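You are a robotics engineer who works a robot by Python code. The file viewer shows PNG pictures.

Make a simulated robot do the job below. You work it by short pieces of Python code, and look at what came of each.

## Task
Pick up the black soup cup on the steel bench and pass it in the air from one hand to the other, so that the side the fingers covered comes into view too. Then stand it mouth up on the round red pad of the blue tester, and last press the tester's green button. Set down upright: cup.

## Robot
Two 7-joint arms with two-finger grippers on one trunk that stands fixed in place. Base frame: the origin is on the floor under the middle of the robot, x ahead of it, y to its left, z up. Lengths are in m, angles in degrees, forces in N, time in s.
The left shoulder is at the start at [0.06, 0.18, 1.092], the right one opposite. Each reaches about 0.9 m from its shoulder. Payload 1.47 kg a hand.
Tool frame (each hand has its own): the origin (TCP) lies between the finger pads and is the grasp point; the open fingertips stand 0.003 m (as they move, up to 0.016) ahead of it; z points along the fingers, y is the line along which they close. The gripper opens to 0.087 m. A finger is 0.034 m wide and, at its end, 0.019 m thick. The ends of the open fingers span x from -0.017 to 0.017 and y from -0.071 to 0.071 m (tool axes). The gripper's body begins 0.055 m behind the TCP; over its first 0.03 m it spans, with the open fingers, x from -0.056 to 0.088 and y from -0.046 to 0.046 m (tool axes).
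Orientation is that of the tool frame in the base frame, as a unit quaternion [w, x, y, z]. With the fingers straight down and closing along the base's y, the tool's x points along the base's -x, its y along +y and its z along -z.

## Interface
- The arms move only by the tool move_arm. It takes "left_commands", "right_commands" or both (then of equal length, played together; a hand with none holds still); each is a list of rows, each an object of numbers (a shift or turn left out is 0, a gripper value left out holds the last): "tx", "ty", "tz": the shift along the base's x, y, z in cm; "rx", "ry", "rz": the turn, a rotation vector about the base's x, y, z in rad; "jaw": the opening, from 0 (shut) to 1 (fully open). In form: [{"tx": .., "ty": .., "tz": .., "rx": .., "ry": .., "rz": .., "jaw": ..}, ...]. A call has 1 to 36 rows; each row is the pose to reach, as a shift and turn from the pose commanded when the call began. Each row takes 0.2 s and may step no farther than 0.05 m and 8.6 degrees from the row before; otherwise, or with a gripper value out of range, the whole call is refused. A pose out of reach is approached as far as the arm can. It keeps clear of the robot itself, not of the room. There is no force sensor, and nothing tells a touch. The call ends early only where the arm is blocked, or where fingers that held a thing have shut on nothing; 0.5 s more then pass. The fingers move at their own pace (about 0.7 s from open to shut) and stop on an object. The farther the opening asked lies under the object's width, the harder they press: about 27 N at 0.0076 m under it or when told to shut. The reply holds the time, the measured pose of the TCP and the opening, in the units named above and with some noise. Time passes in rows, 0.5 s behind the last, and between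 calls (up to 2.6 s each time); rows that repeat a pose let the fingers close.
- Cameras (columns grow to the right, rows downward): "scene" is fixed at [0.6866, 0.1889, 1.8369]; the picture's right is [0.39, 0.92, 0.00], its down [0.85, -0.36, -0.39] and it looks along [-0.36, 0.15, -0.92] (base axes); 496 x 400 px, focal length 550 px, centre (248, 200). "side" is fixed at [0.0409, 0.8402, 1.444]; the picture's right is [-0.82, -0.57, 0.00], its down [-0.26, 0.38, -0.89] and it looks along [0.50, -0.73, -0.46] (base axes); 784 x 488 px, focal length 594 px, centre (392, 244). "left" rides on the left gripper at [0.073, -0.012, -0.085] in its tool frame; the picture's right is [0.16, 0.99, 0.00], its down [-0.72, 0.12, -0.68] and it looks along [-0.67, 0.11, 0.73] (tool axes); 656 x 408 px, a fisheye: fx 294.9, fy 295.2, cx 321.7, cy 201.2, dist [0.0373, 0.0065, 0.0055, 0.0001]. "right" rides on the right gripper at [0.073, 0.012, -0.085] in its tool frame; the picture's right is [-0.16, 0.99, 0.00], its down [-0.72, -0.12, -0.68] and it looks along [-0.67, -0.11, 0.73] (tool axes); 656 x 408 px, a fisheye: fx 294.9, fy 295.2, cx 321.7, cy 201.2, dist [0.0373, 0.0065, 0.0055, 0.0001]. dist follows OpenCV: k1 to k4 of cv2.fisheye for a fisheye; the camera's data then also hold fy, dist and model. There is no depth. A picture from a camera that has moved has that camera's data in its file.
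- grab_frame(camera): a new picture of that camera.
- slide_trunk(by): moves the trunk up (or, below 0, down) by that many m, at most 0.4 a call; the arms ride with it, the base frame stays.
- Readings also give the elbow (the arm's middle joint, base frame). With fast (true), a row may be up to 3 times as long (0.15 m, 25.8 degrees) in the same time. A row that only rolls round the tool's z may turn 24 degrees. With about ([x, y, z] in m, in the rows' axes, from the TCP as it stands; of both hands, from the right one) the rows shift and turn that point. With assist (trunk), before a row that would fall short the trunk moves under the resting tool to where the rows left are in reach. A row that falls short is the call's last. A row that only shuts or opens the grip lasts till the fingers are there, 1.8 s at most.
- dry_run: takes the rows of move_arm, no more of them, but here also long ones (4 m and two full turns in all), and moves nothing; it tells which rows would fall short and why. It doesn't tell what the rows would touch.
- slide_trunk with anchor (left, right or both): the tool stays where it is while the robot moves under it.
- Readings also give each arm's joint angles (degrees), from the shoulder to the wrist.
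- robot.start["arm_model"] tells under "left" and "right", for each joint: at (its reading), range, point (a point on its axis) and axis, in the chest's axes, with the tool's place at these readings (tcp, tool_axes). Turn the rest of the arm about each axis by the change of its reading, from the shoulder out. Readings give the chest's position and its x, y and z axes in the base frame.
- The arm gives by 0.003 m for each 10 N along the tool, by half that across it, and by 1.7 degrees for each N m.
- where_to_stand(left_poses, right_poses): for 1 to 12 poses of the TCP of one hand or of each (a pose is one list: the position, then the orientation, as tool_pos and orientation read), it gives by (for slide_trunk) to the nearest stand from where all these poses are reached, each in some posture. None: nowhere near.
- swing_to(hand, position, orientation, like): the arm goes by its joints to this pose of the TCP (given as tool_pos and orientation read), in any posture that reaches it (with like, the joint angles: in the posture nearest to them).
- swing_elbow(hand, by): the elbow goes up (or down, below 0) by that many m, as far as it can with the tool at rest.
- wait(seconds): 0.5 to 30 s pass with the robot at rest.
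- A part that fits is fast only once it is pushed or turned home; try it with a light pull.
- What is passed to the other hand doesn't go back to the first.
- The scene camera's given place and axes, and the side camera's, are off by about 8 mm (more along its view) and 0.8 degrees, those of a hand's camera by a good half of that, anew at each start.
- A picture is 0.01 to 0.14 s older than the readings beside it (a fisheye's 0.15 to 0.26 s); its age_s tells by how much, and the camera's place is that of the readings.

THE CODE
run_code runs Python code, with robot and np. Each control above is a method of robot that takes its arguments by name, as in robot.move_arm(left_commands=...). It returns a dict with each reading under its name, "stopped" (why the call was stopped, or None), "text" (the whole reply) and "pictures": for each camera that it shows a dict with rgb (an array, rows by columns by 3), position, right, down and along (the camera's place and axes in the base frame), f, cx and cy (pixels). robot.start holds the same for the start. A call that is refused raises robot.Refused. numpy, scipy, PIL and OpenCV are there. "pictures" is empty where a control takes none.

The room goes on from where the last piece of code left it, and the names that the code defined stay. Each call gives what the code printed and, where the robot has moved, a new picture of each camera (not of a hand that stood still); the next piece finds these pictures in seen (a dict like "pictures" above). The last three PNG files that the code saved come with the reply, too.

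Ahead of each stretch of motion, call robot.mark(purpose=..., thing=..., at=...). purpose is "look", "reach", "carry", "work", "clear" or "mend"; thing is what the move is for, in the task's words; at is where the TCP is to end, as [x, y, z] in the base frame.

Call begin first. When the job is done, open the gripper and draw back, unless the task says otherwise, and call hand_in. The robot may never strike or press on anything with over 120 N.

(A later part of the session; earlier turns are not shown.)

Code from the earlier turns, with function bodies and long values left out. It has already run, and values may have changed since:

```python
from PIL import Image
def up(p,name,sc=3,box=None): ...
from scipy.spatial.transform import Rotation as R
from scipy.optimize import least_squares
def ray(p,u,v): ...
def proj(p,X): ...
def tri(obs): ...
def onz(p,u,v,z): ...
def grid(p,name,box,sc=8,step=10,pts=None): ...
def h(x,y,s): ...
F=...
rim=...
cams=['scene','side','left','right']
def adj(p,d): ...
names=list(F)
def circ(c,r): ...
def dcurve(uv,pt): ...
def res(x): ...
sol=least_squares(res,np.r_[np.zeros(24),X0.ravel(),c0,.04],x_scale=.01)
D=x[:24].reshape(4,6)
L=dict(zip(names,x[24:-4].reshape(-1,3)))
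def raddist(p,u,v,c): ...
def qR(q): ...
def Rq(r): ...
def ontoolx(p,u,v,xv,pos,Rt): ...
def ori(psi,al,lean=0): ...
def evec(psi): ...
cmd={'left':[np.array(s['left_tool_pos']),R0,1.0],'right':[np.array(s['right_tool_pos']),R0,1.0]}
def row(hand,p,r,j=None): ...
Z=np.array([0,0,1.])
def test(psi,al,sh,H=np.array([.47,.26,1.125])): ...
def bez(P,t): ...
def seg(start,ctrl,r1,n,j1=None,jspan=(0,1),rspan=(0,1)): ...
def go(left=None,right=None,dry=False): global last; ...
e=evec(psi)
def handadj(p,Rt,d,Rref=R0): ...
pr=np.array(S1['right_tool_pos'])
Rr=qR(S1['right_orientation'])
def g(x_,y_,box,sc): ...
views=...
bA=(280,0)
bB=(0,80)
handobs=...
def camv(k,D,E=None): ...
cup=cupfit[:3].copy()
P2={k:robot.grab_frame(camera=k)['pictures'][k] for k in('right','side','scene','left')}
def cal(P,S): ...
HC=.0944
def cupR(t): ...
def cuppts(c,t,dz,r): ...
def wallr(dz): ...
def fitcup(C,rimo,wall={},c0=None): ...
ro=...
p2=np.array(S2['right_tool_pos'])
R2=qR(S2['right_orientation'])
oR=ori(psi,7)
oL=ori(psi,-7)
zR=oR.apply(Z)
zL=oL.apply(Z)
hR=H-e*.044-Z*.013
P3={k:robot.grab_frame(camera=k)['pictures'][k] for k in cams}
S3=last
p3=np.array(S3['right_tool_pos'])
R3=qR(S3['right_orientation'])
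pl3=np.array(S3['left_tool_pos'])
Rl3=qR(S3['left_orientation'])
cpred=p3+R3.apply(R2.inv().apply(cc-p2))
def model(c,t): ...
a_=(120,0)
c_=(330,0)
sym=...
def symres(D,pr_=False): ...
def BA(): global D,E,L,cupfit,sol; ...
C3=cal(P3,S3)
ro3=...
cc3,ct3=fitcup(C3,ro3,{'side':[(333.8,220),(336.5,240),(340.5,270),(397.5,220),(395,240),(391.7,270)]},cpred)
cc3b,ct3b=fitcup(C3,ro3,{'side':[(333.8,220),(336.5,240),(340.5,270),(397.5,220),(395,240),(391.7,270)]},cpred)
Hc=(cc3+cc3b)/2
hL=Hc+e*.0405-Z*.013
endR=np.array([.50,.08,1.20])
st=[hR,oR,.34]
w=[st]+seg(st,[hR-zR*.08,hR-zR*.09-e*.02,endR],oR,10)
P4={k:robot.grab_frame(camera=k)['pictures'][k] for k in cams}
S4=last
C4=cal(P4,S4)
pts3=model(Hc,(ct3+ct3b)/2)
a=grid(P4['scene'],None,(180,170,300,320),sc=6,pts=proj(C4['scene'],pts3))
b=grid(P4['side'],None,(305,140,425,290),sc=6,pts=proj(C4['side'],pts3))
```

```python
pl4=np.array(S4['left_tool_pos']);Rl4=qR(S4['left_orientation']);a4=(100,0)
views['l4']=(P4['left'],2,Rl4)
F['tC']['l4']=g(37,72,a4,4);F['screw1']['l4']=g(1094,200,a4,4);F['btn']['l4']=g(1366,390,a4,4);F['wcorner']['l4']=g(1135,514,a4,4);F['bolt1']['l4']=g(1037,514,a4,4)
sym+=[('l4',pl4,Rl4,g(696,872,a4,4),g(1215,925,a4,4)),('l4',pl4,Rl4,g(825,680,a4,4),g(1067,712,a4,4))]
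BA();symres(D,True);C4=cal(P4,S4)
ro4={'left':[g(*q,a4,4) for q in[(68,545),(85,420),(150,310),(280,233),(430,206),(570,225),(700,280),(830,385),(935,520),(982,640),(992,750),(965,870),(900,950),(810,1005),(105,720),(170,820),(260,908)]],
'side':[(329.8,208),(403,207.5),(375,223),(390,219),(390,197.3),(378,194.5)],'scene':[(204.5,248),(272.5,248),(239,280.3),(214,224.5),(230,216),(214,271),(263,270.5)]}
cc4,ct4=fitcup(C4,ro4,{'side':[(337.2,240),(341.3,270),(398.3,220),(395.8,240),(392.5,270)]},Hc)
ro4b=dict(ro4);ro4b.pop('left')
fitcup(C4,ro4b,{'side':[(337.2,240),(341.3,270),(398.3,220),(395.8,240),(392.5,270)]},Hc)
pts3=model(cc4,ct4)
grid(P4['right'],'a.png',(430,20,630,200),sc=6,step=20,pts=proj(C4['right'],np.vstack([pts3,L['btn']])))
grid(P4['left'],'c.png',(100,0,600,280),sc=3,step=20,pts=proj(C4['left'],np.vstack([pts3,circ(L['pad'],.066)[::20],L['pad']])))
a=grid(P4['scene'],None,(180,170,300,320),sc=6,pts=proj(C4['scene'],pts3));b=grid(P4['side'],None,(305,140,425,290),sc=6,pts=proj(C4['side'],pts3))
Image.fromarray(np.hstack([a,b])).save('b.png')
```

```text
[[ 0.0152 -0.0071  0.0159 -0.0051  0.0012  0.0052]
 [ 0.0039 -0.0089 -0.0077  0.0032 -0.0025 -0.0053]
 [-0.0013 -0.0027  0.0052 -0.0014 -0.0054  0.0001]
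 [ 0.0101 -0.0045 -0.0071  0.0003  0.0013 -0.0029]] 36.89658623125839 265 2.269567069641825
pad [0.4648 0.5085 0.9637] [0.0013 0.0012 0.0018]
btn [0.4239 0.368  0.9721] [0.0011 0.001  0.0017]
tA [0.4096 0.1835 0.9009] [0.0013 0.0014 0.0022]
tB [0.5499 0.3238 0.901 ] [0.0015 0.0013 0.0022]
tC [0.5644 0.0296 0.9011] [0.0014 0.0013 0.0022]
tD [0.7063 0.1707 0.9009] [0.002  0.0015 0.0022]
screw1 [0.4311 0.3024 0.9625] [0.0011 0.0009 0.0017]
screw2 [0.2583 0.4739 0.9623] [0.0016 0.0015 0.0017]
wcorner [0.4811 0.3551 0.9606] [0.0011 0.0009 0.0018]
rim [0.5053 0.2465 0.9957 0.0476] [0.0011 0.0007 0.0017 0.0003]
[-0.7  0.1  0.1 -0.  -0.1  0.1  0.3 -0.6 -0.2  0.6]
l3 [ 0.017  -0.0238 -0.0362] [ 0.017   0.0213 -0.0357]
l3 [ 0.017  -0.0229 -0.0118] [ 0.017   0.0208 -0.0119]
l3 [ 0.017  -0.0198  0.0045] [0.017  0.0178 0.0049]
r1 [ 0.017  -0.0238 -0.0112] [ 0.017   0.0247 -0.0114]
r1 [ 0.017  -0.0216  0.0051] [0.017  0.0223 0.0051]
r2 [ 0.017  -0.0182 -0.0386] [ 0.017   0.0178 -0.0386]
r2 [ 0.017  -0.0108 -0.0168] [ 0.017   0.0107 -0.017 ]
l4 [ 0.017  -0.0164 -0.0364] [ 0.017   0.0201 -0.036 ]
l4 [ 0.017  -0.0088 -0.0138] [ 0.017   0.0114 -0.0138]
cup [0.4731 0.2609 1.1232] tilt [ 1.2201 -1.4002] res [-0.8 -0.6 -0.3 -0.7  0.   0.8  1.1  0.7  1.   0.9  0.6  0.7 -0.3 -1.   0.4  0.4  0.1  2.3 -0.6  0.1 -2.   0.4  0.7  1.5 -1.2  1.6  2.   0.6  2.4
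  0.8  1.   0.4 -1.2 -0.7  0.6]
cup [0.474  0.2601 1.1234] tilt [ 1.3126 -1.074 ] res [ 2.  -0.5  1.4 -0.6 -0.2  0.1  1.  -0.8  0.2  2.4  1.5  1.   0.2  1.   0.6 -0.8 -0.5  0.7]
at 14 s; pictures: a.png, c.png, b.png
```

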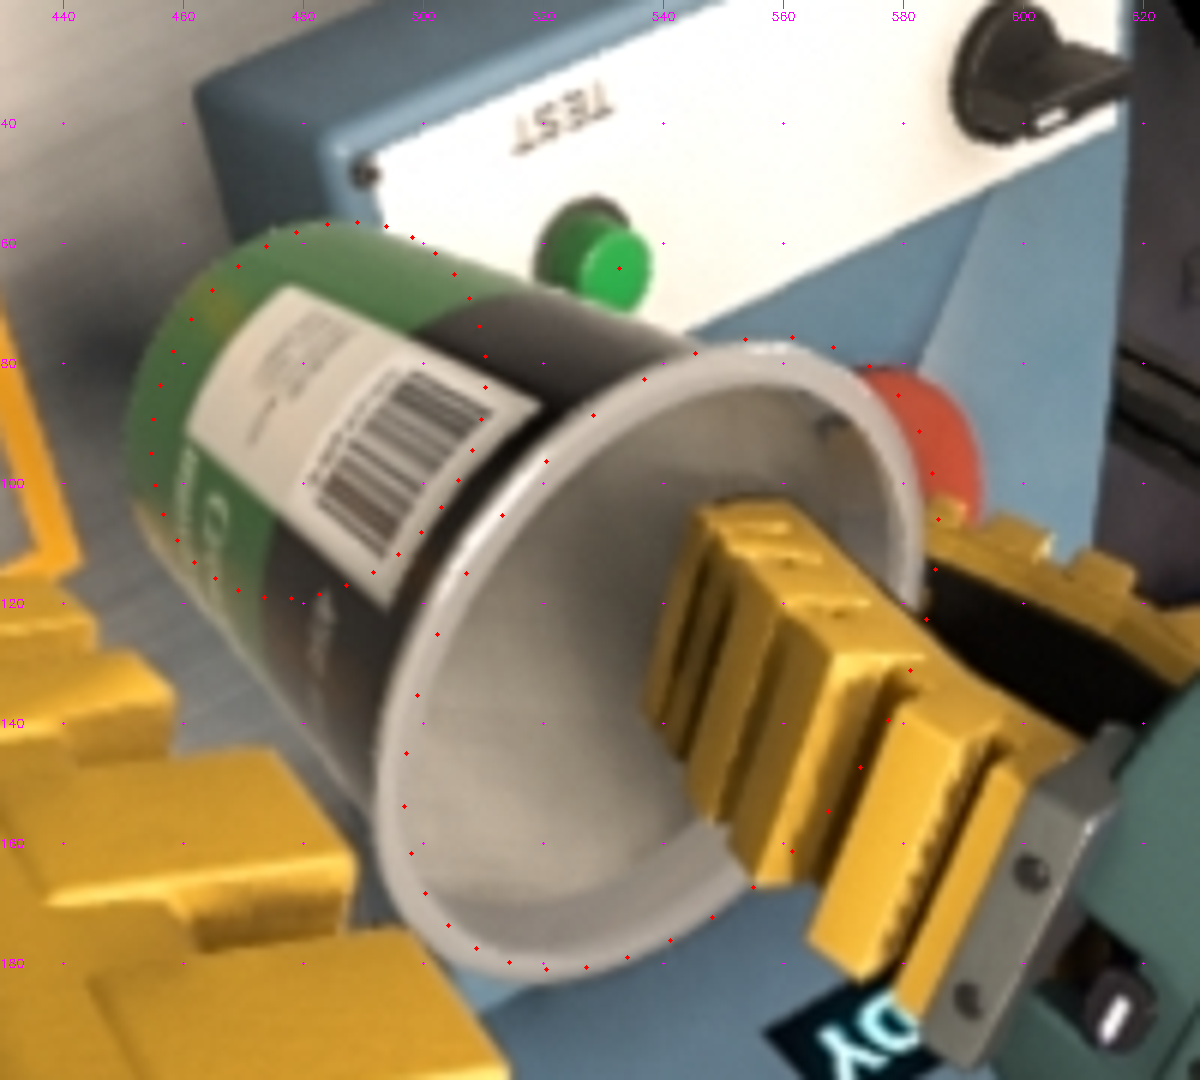

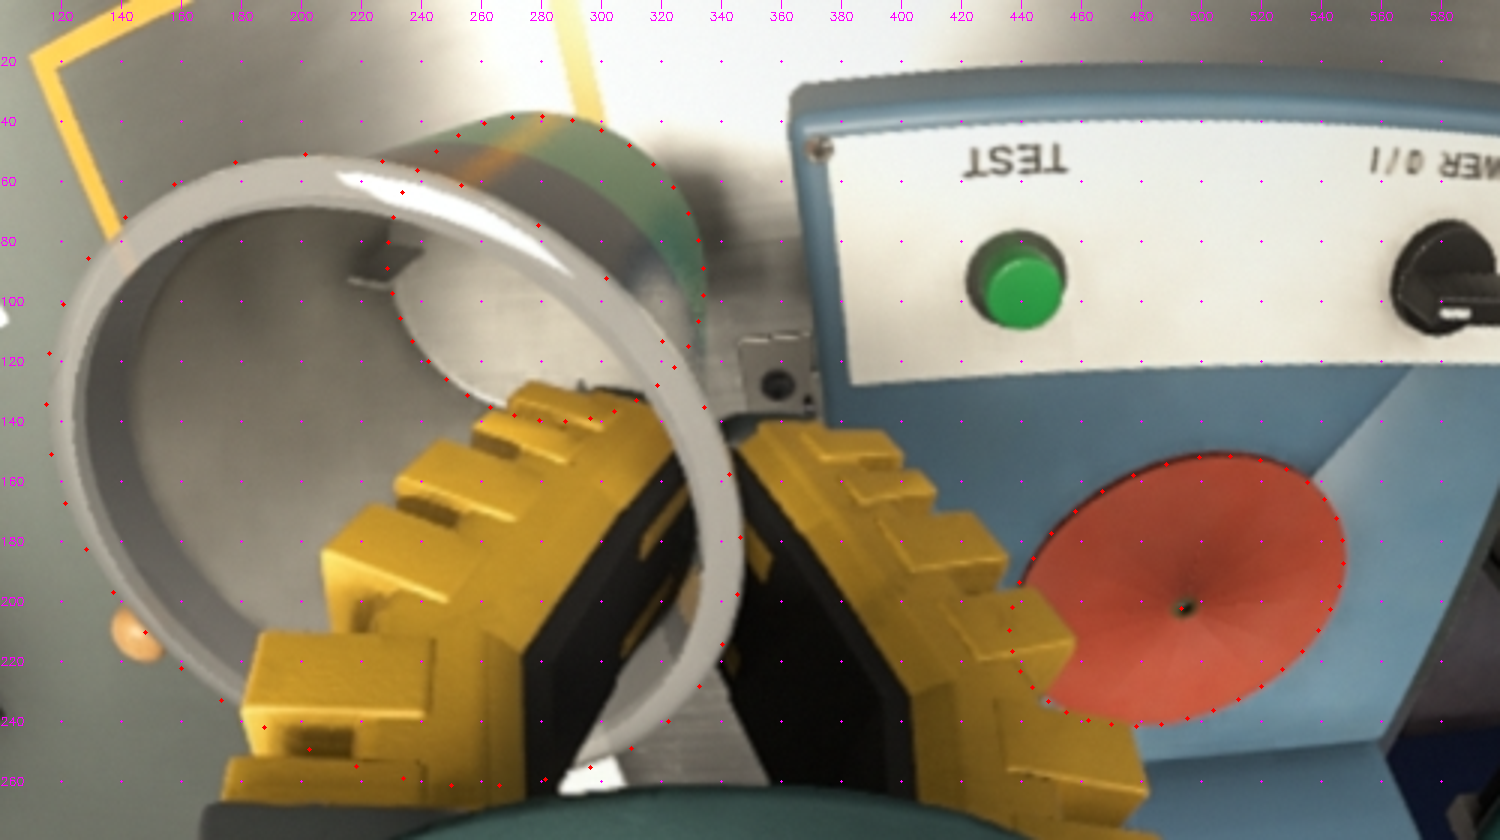

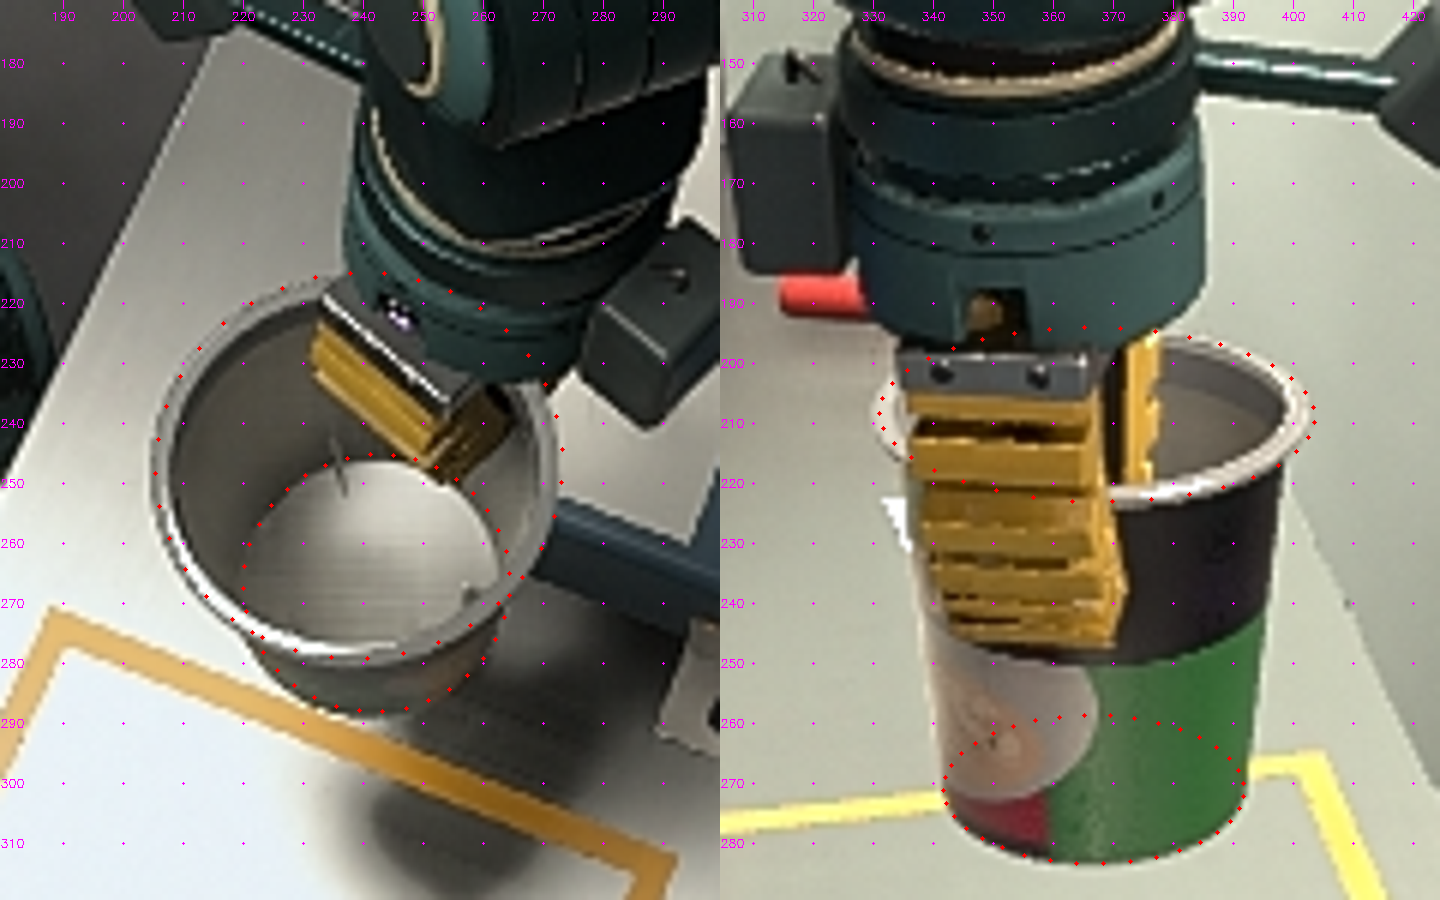

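```python
ccm=np.array([.4738,.2600,1.1233]);ctm=np.radians([1.1,-1.2])
bot=ccm-HC*cupR(ctm).apply(Z)
bt=Rl4.inv().apply(bot-pl4)
oP=R.from_euler('z',13,degrees=True)*cupR(ctm).inv()*Rl4
pP=L['pad']-oP.apply(bt)-Z*.0008
print(bt,pP)
robot.mark(purpose='carry',thing='black soup cup onto the round red pad',at=pP.tolist())
ab=np.r_[pP[:2],1.125]
w=seg(cmd['left'],[ab,ab-Z*.01,pP+Z*.002],oP,15,rspan=(0,.8))+[[pP,oP,0.0]]
for q in w: print(q[0]+q[1].apply(bt))
go(left=w)
P5={k:robot.grab_frame(camera=k)['pictures'][k] for k in cams};S5=last;C5=cal(P5,S5)
pts3=model(L['pad']+Z*HC,[0,0])
grid(P5['left'],'a.png',(100,0,480,280),sc=4,step=20,pts=proj(C5['left'],pts3))
grid(P5['side'],'b.png',(160,290,330,470),sc=6,pts=proj(C5['side'],pts3))
```

```text
[ 0.0001 -0.0295  0.0857] [0.4419 0.5416 1.0441]
[0.4747 0.265  1.0292]
[0.4743 0.2745 1.0297]
[0.4737 0.2899 1.0306]
[0.473  0.3105 1.0317]
[0.472  0.3354 1.033 ]
[0.4709 0.3635 1.0341]
[0.4697 0.3937 1.0349]
[0.4685 0.4246 1.0347]
[0.4673 0.4548 1.0328]
[0.4662 0.4823 1.0268]
[0.4652 0.5018 1.0122]
[0.4649 0.5076 0.9928]
[0.4648 0.5085 0.9775]
[0.4648 0.5085 0.9681]
[0.4648 0.5085 0.9649]
[0.4648 0.5085 0.9629]
left err mm [-1.7  0.3  3.5] deg [-0.02 -0.11  0.18]
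t: 17.4
left_tool_pos: [0.4402, 0.5419, 1.0476]
left_orientation: [0.009, -0.327, 0.943, -0.065]
left_grip_width: 0.0001
left_joint angles: [33.2, 18.8, -8.9, 88.6, -5.6, 61.5, -1.6]
left_elbow: [0.1836, 0.3779, 1.3753]
right_tool_pos: [0.5013, 0.0784, 1.1989]
right_orientation: [-0.014, -0.216, 0.975, 0.058]
right_grip_width: 0.0314
right_joint angles: [-33.7, 32.9, 3.6, 78.3, -11.3, 79.8, 15.5]
right_elbow: [0.2521, -0.1562, 1.4013]
left joints allow a turn about the tool's z of: [180.0, -220.0]
trunk travel left (down, up): [-0.091, 0.139]
chest position: [0.0295, -0.0001, 1.093]
chest axes: [[1.0, 0.0, 0.0003], [0.0, 1.0, 0.0003], [-0.0003, -0.0003, 1.0]]
at 17 s; pictures: scene, left, side, a.png, b.png
```

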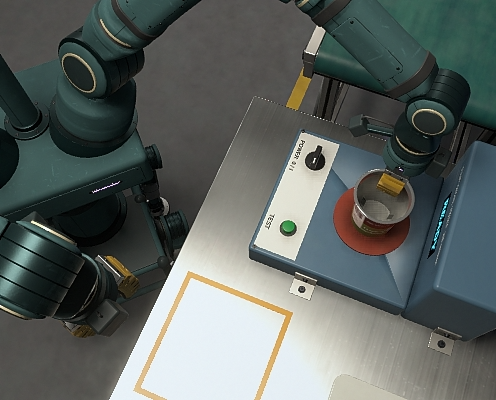

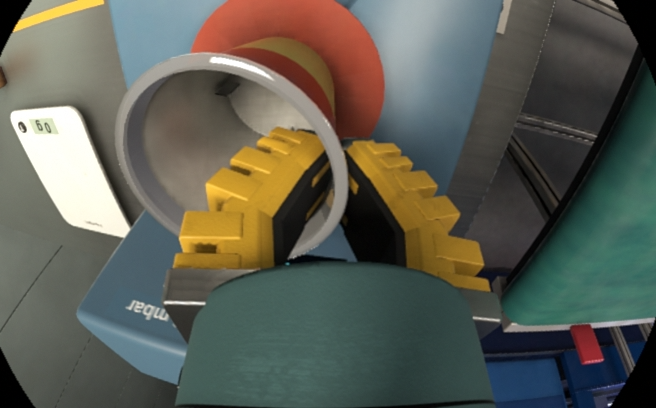

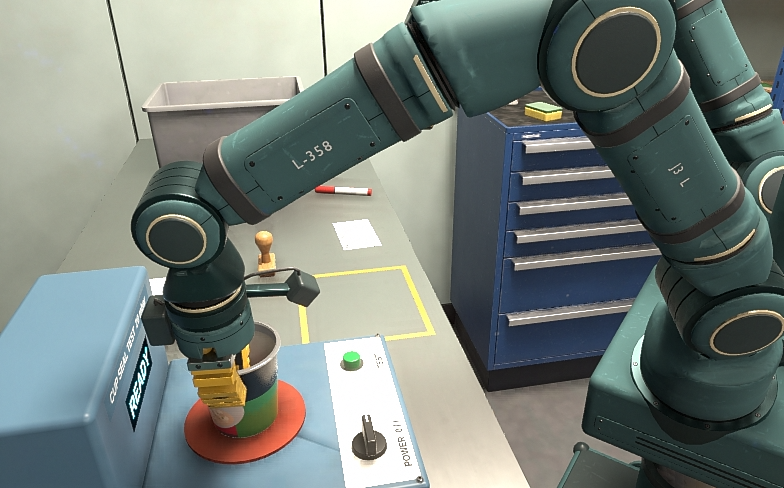

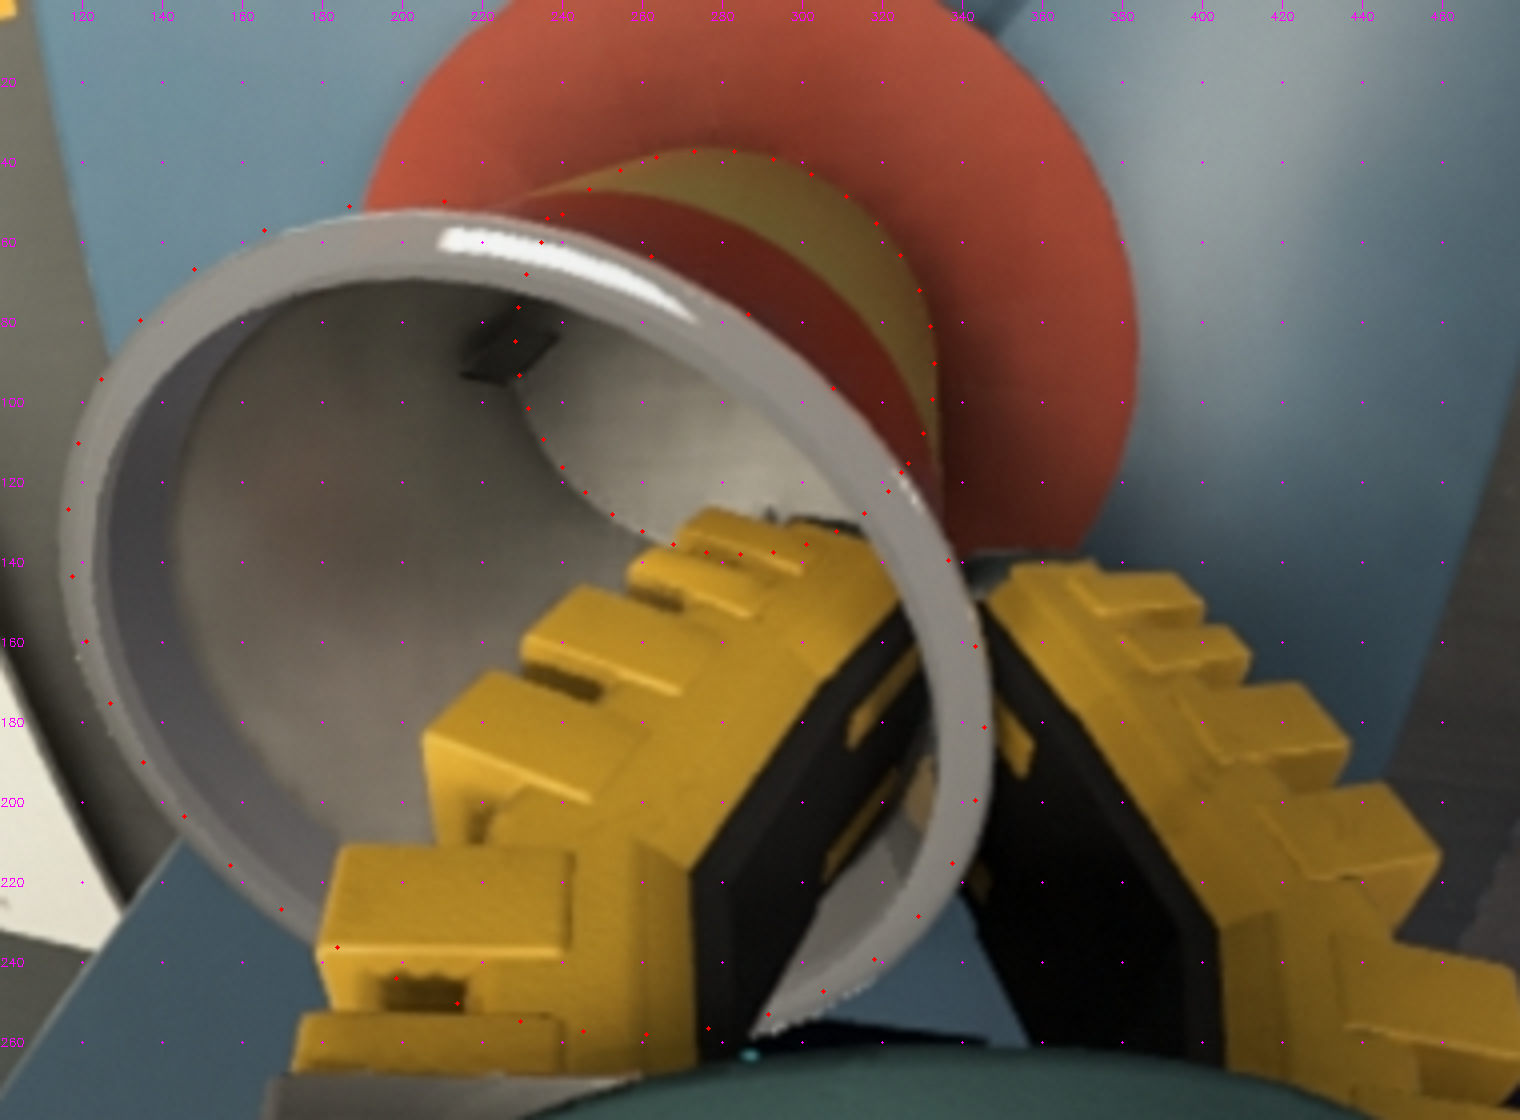

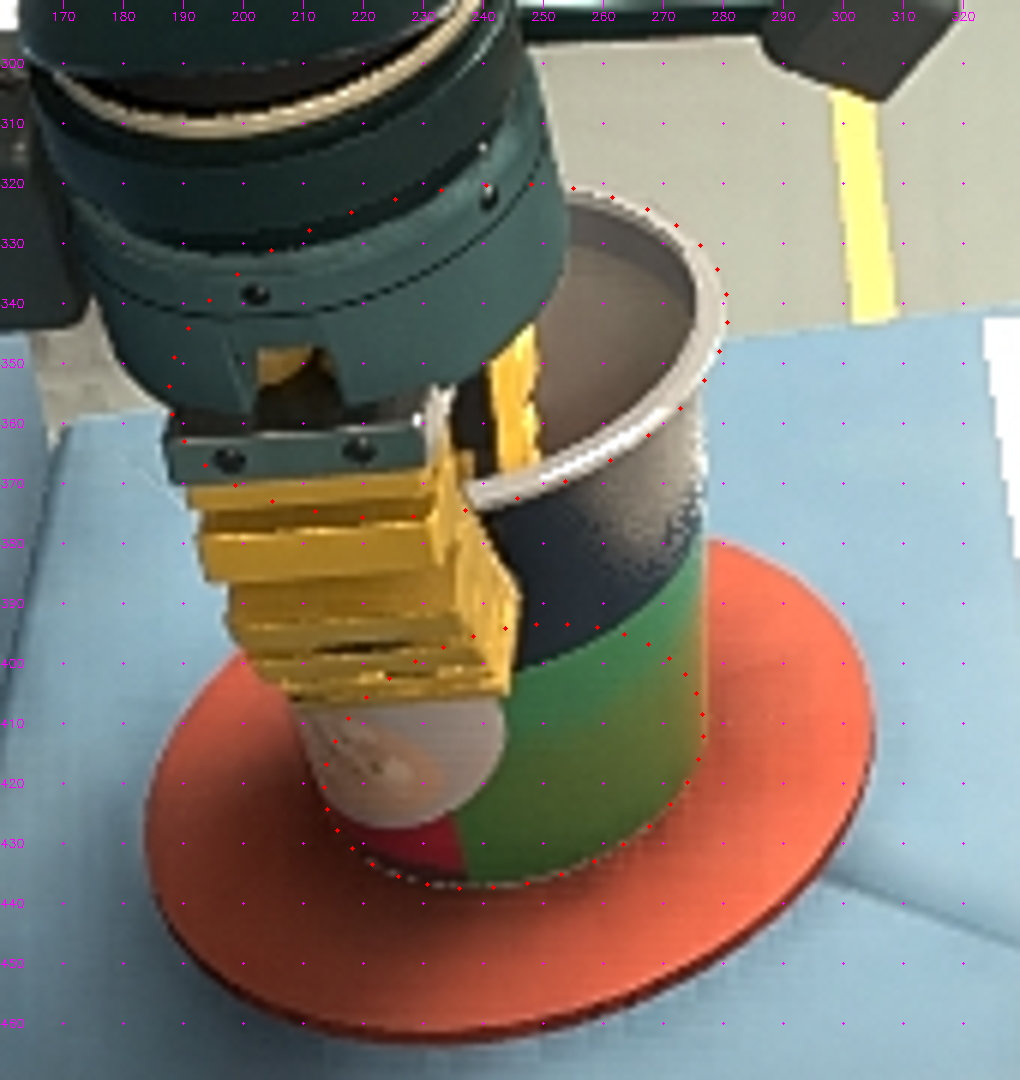

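```python
zP=oP.apply(Z)
upP=pP-zP*.062
robot.mark(purpose='clear',thing='black soup cup on the red pad',at=upP.tolist())
st=[pP,oP,.36]
go(left=[st]+seg(st,[upP],oP,5))
oB=ori(38,0);B=L['btn'].copy();preB=B+Z*.045
robot.mark(purpose='reach',thing="tester's green button",at=preB.tolist())
w=seg(cmd['left'],[np.r_[B[:2],1.135],np.r_[B[:2],1.11],preB],oB,11,0.0,(.1,.7))
for q in w: print(q[0],np.linalg.norm(q[0][:2]-L['pad'][:2]).round(3),round(q[2],2))
go(left=w)
P6={k:robot.grab_frame(camera=k)['pictures'][k] for k in cams};S6=last;C6=cal(P6,S6)
p6=np.array(S6['left_tool_pos']);R6=qR(S6['left_orientation'])
pts3=np.vstack([p6+R6.apply([[0,0,0],[0,0,.016],[.017,0,.016],[-.017,0,.016]]),B])
grid(P6['left'],'a.png',(220,40,460,240),sc=5,step=20,pts=proj(C6['left'],pts3))
grid(P6['side'],'b.png',(305,270,405,380),sc=9,pts=proj(C6['side'],pts3))
grid(P6['right'],'c.png',(490,30,630,150),sc=8,pts=proj(C6['right'],pts3))
```

```text
left err mm [ 0.   0.2 -1. ] deg [ 0.13 -0.18  0.19]
t: 19.5
left_tool_pos: [0.4384, 0.549, 1.1046]
left_orientation: [0.01, -0.327, 0.943, -0.064]
left_grip_width: 0.0331
left_joint angles: [32.1, 15.8, -8.9, 83.2, -5.9, 70.0, -1.3]
left_elbow: [0.1719, 0.3683, 1.3853]
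right_tool_pos: [0.5017, 0.0787, 1.1987]
right_orientation: [-0.014, -0.216, 0.975, 0.058]
right_grip_width: 0.0314
right_joint angles: [-33.7, 32.9, 3.6, 78.3, -11.3, 79.8, 15.5]
right_elbow: [0.2521, -0.1562, 1.4013]
left joints allow a turn about the tool's z of: [180.0, -180.0]
trunk travel left (down, up): [-0.091, 0.139]
chest position: [0.0298, 0.0002, 1.0929]
chest axes: [[1.0, 0.0, 0.0], [0.0, 1.0, 0.0], [0.0, 0.0, 1.0]]
[0.4379 0.5437 1.1064] 0.044 0.36
[0.4367 0.5286 1.1087] 0.035 0.31
[0.4348 0.5049 1.1121] 0.03 0.26
[0.4324 0.4743 1.1155] 0.047 0.2
[0.4296 0.4392 1.1173] 0.078 0.15
[0.4267 0.403  1.1128] 0.112 0.09
[0.4245 0.3763 1.0915] 0.138 0.04
[0.424  0.3691 1.0617] 0.145 0.0
[0.4239 0.3681 1.0376] 0.146 0.0
[0.4239 0.368  1.0224] 0.146 0.0
[0.4239 0.368  1.0171] 0.146 0.0
left err mm [ 0.2 -0.3 -1.1] deg [-0.32 -0.11  0.28]
t: 22.2
left_tool_pos: [0.4241, 0.3677, 1.016]
left_orientation: [0.0, -0.328, 0.945, -0.003]
left_grip_width: 0.0002
left_joint angles: [16.8, 10.2, -4.4, 117.9, -24.3, 47.1, 33.0]
left_elbow: [0.1534, 0.3294, 1.4109]
right_tool_pos: [0.5016, 0.0787, 1.1988]
right_orientation: [-0.014, -0.216, 0.975, 0.058]
right_grip_width: 0.0314
right_joint angles: [-33.7, 32.9, 3.6, 78.3, -11.3, 79.8, 15.5]
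right_elbow: [0.2521, -0.1562, 1.4013]
left joints allow a turn about the tool's z of: [210.0, -140.0]
trunk travel left (down, up): [-0.091, 0.139]
chest position: [0.0298, 0.0002, 1.0929]
chest axes: [[1.0, 0.0, 0.0], [0.0, 1.0, 0.0], [0.0, 0.0, 1.0]]
at 22 s; pictures: scene, left, side, a.png, b.png, c.png
```

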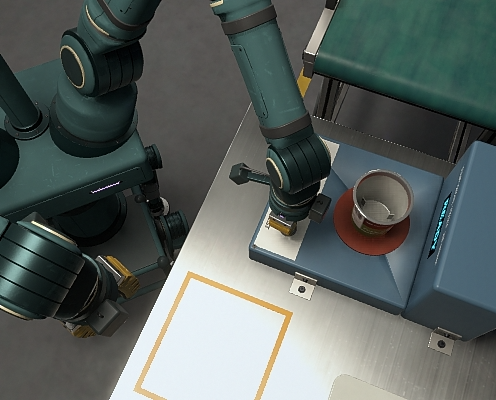

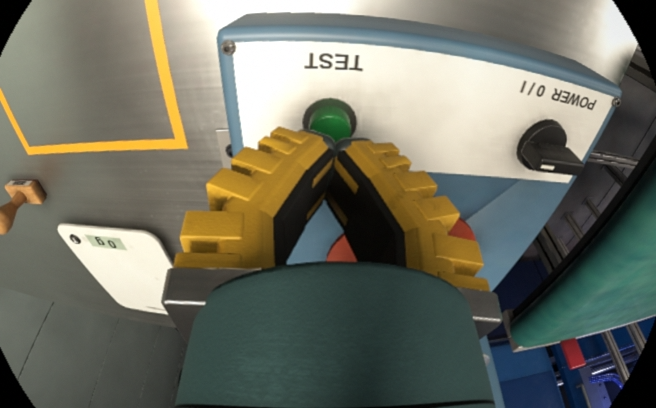

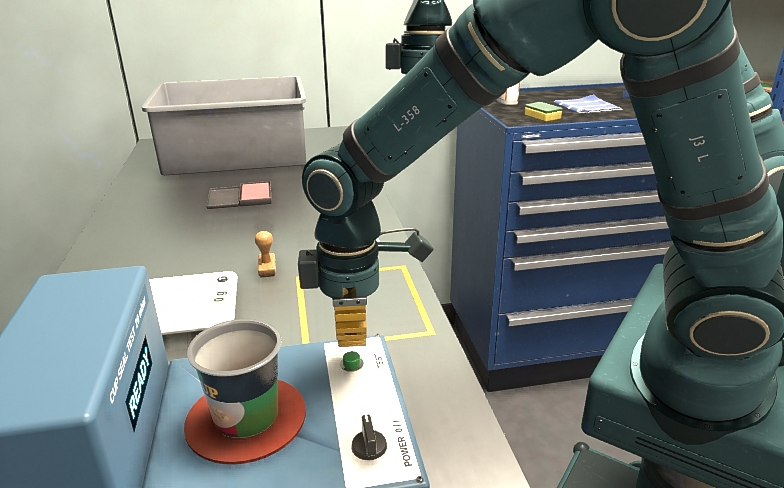

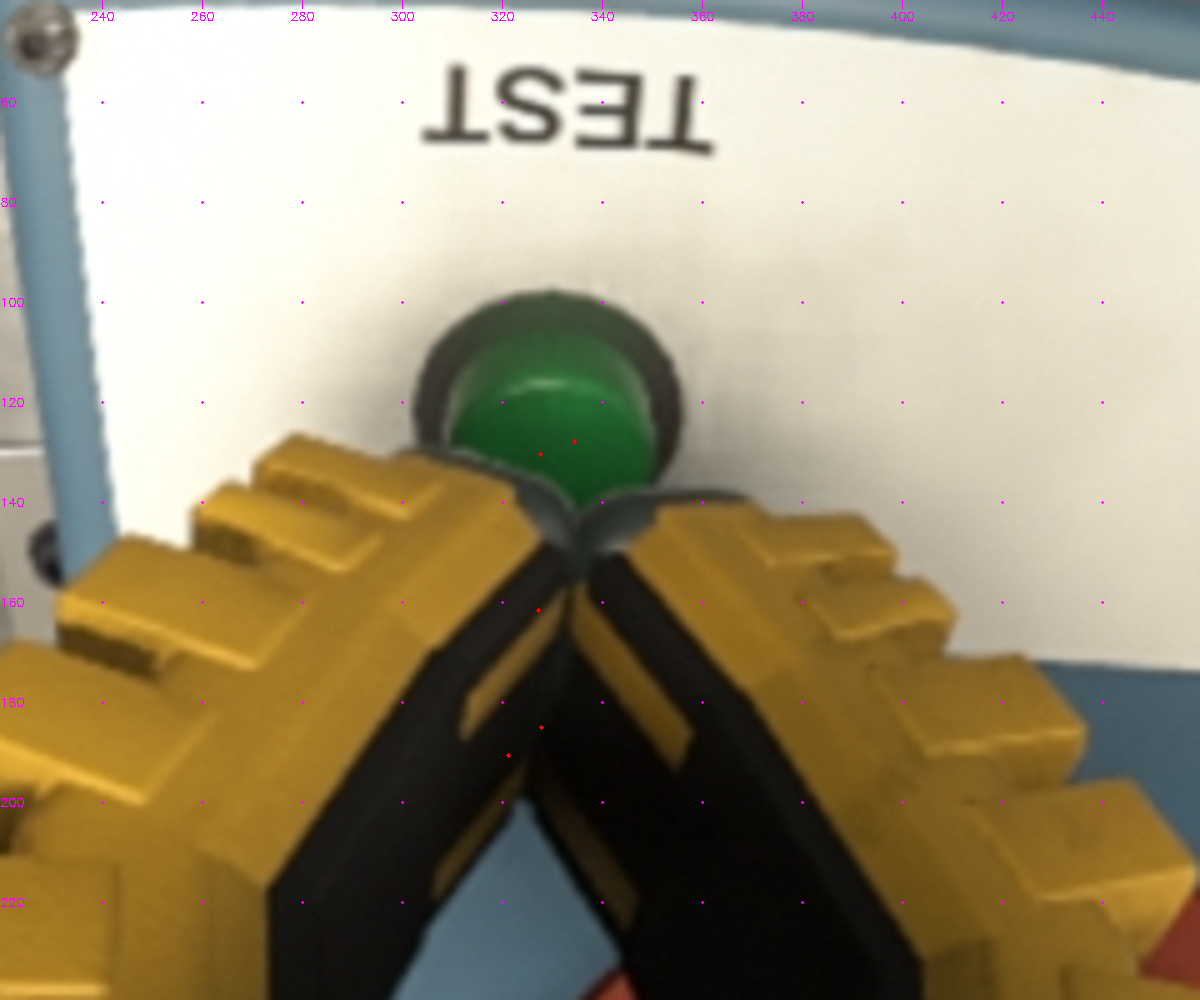

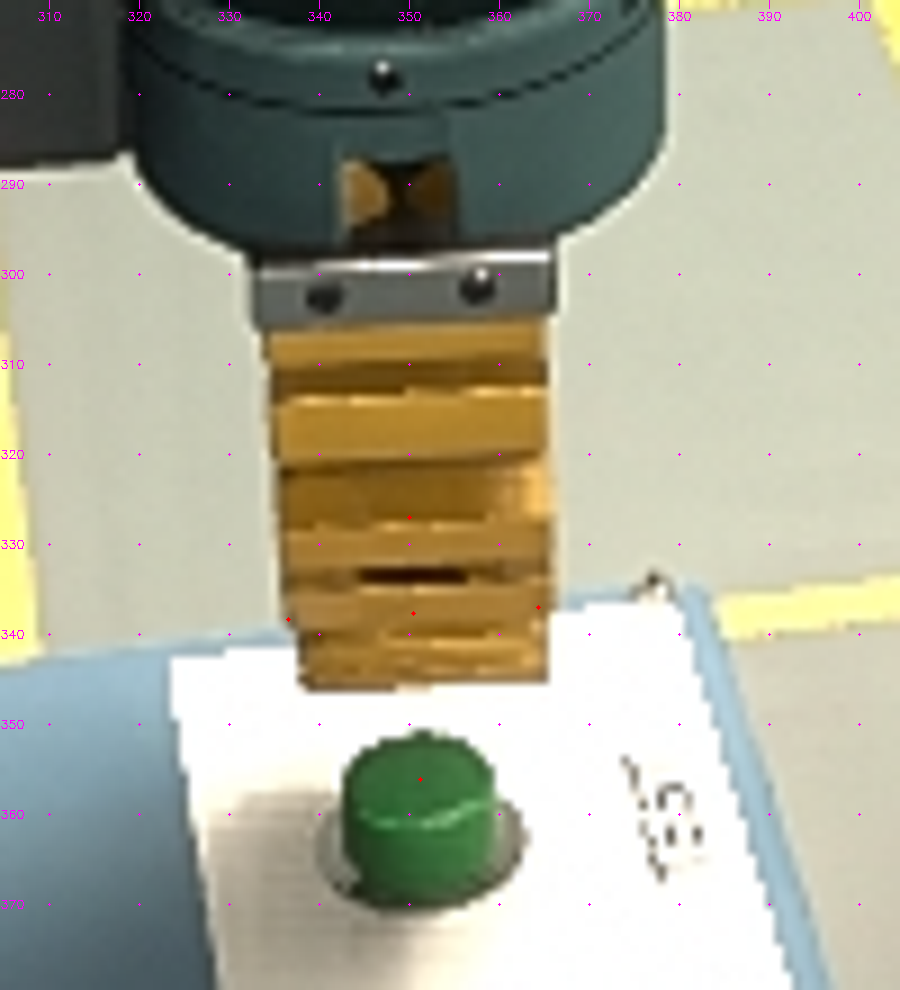

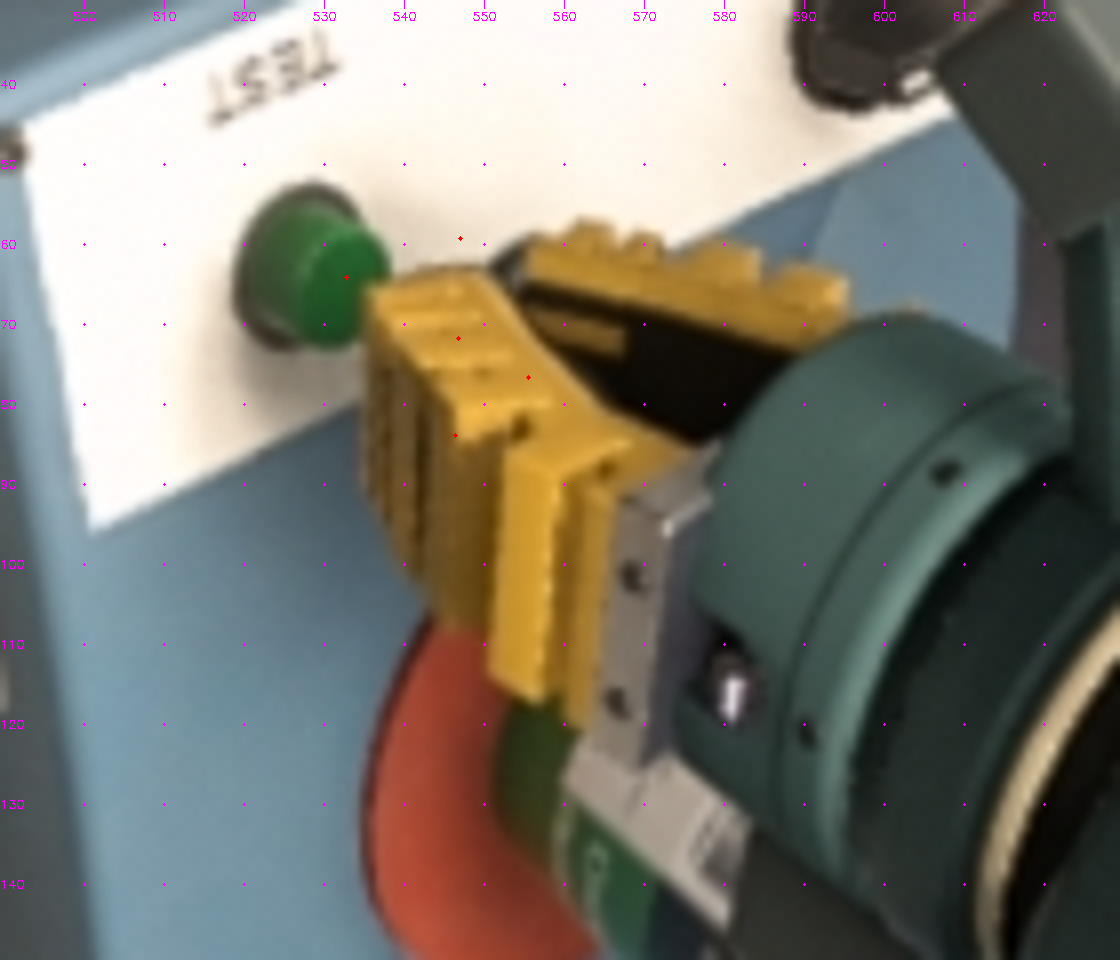

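```python
pB=np.array([B[0],B[1]+.0005,.9775])
robot.mark(purpose='work',thing="tester's green button (press)",at=pB.tolist())
go(left=seg(cmd['left'],[pB],oB,6))
P7={k:robot.grab_frame(camera=k)['pictures'][k] for k in cams}
grid(P7['side'],'a.png',(90,270,420,480),sc=4,step=50)
grid(P7['right'],'b.png',(490,30,630,150),sc=6,step=50)
```

```text
left err mm [-1.3  0.   4.2] deg [ 0.11 -0.33  0.17]
t: 23.7
left_tool_pos: [0.4226, 0.3685, 0.9817]
left_orientation: [0.003, -0.327, 0.945, 0.0]
left_grip_width: 0.0002
left_joint angles: [17.5, 13.7, -5.6, 119.5, -26.1, 41.6, 34.2]
left_elbow: [0.1753, 0.3357, 1.4027]
right_tool_pos: [0.4994, 0.0792, 1.2008]
right_orientation: [-0.014, -0.216, 0.975, 0.058]
right_grip_width: 0.0314
right_joint angles: [-33.7, 32.9, 3.6, 78.3, -11.3, 79.8, 15.5]
right_elbow: [0.2521, -0.1562, 1.4013]
left joints allow a turn about the tool's z of: [220.0, -220.0]
trunk travel left (down, up): [-0.091, 0.139]
chest position: [0.0294, -0.0002, 1.0926]
chest axes: [[1.0, 0.0, 0.0006], [0.0, 1.0, 0.0006], [-0.0006, -0.0006, 1.0]]
at 24 s; pictures: scene, left, side, a.png, b.png
```

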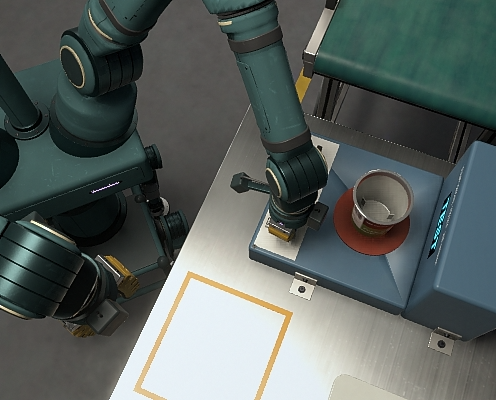

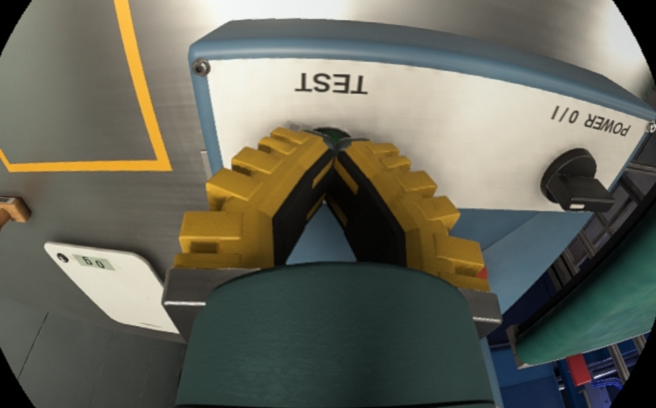

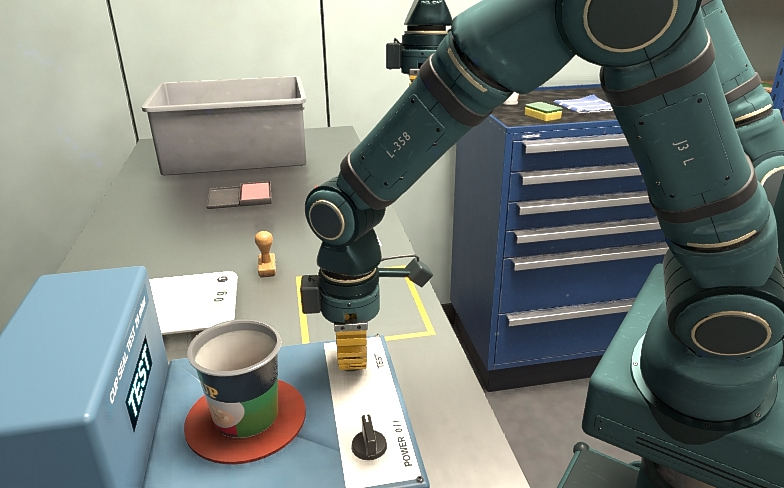

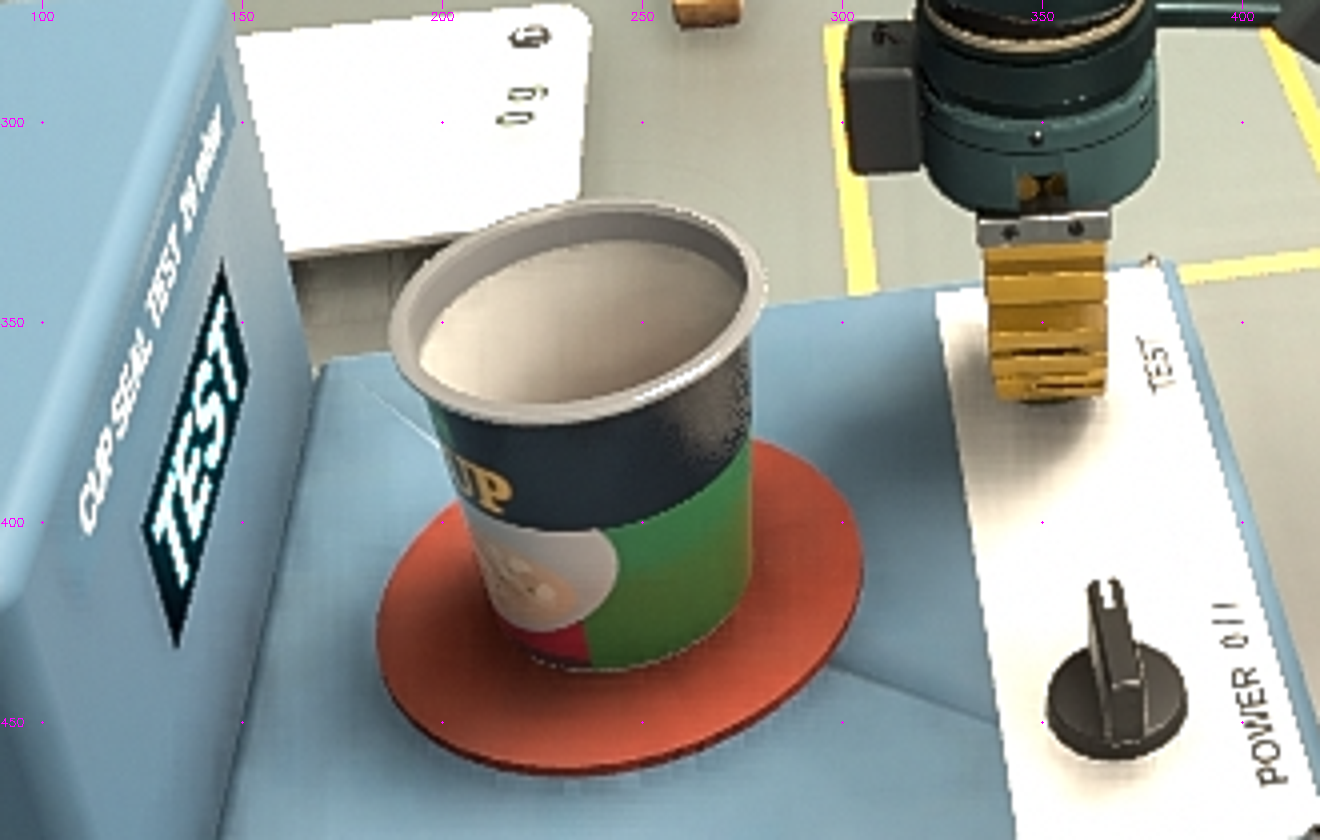

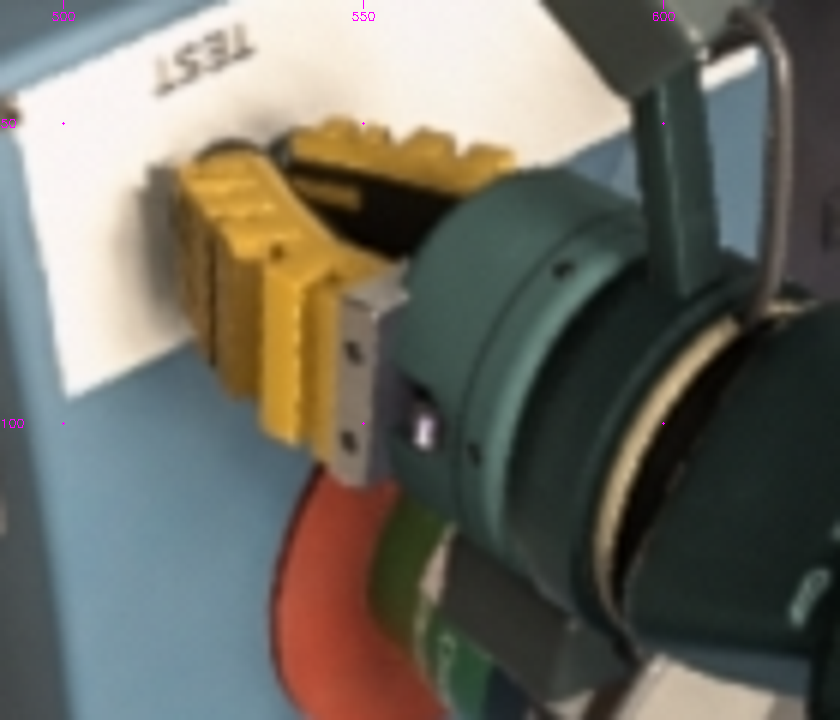

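```python
endL=np.array([.385,.355,1.18])
robot.mark(purpose='clear',thing="tester's green button",at=endL.tolist())
go(left=seg(cmd['left'],[pB+Z*.11,endL],oB,9,1.0,(.3,.9)),right=seg(cmd['right'],[cmd['right'][0]],cmd['right'][1],9,1.0,(.3,.9)))
P8={k:robot.grab_frame(camera=k)['pictures'][k] for k in cams};C8=cal(P8,last)
pts3=model(L['pad']+Z*HC,[0,0])
grid(P8['side'],'a.png',(90,270,420,480),sc=4,step=50,pts=proj(C8['side'],pts3))
```

```text
left err mm [ 0.  -0.6  2.1] deg [-0.18 -0.18  0.17]
right err mm [-0.3 -1.1 -1.5] deg [-0.2   0.05 -0.01]
t: 25.7
left_tool_pos: [0.385, 0.3544, 1.1821]
left_orientation: [0.001, -0.327, 0.945, -0.002]
left_grip_width: 0.0873
left_joint angles: [11.3, -6.5, -0.6, 110.0, -20.3, 73.2, 31.6]
left_elbow: [0.0576, 0.3035, 1.4349]
right_tool_pos: [0.4997, 0.0789, 1.1985]
right_orientation: [-0.014, -0.216, 0.975, 0.058]
right_grip_width: 0.0864
right_joint angles: [-33.6, 32.9, 3.5, 78.3, -11.3, 79.9, 15.4]
right_elbow: [0.2521, -0.1562, 1.4013]
left joints allow a turn about the tool's z of: [200.0, -140.0]
right joints allow a turn about the tool's z of: [210.0, -210.0]
trunk travel left (down, up): [-0.091, 0.139]
chest position: [0.0299, 0.0002, 1.0924]
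chest axes: [[1.0, 0.0, 0.0001], [0.0, 1.0, 0.0001], [-0.0001, -0.0001, 1.0]]
at 26 s; pictures: scene, right, left, side, a.png
```

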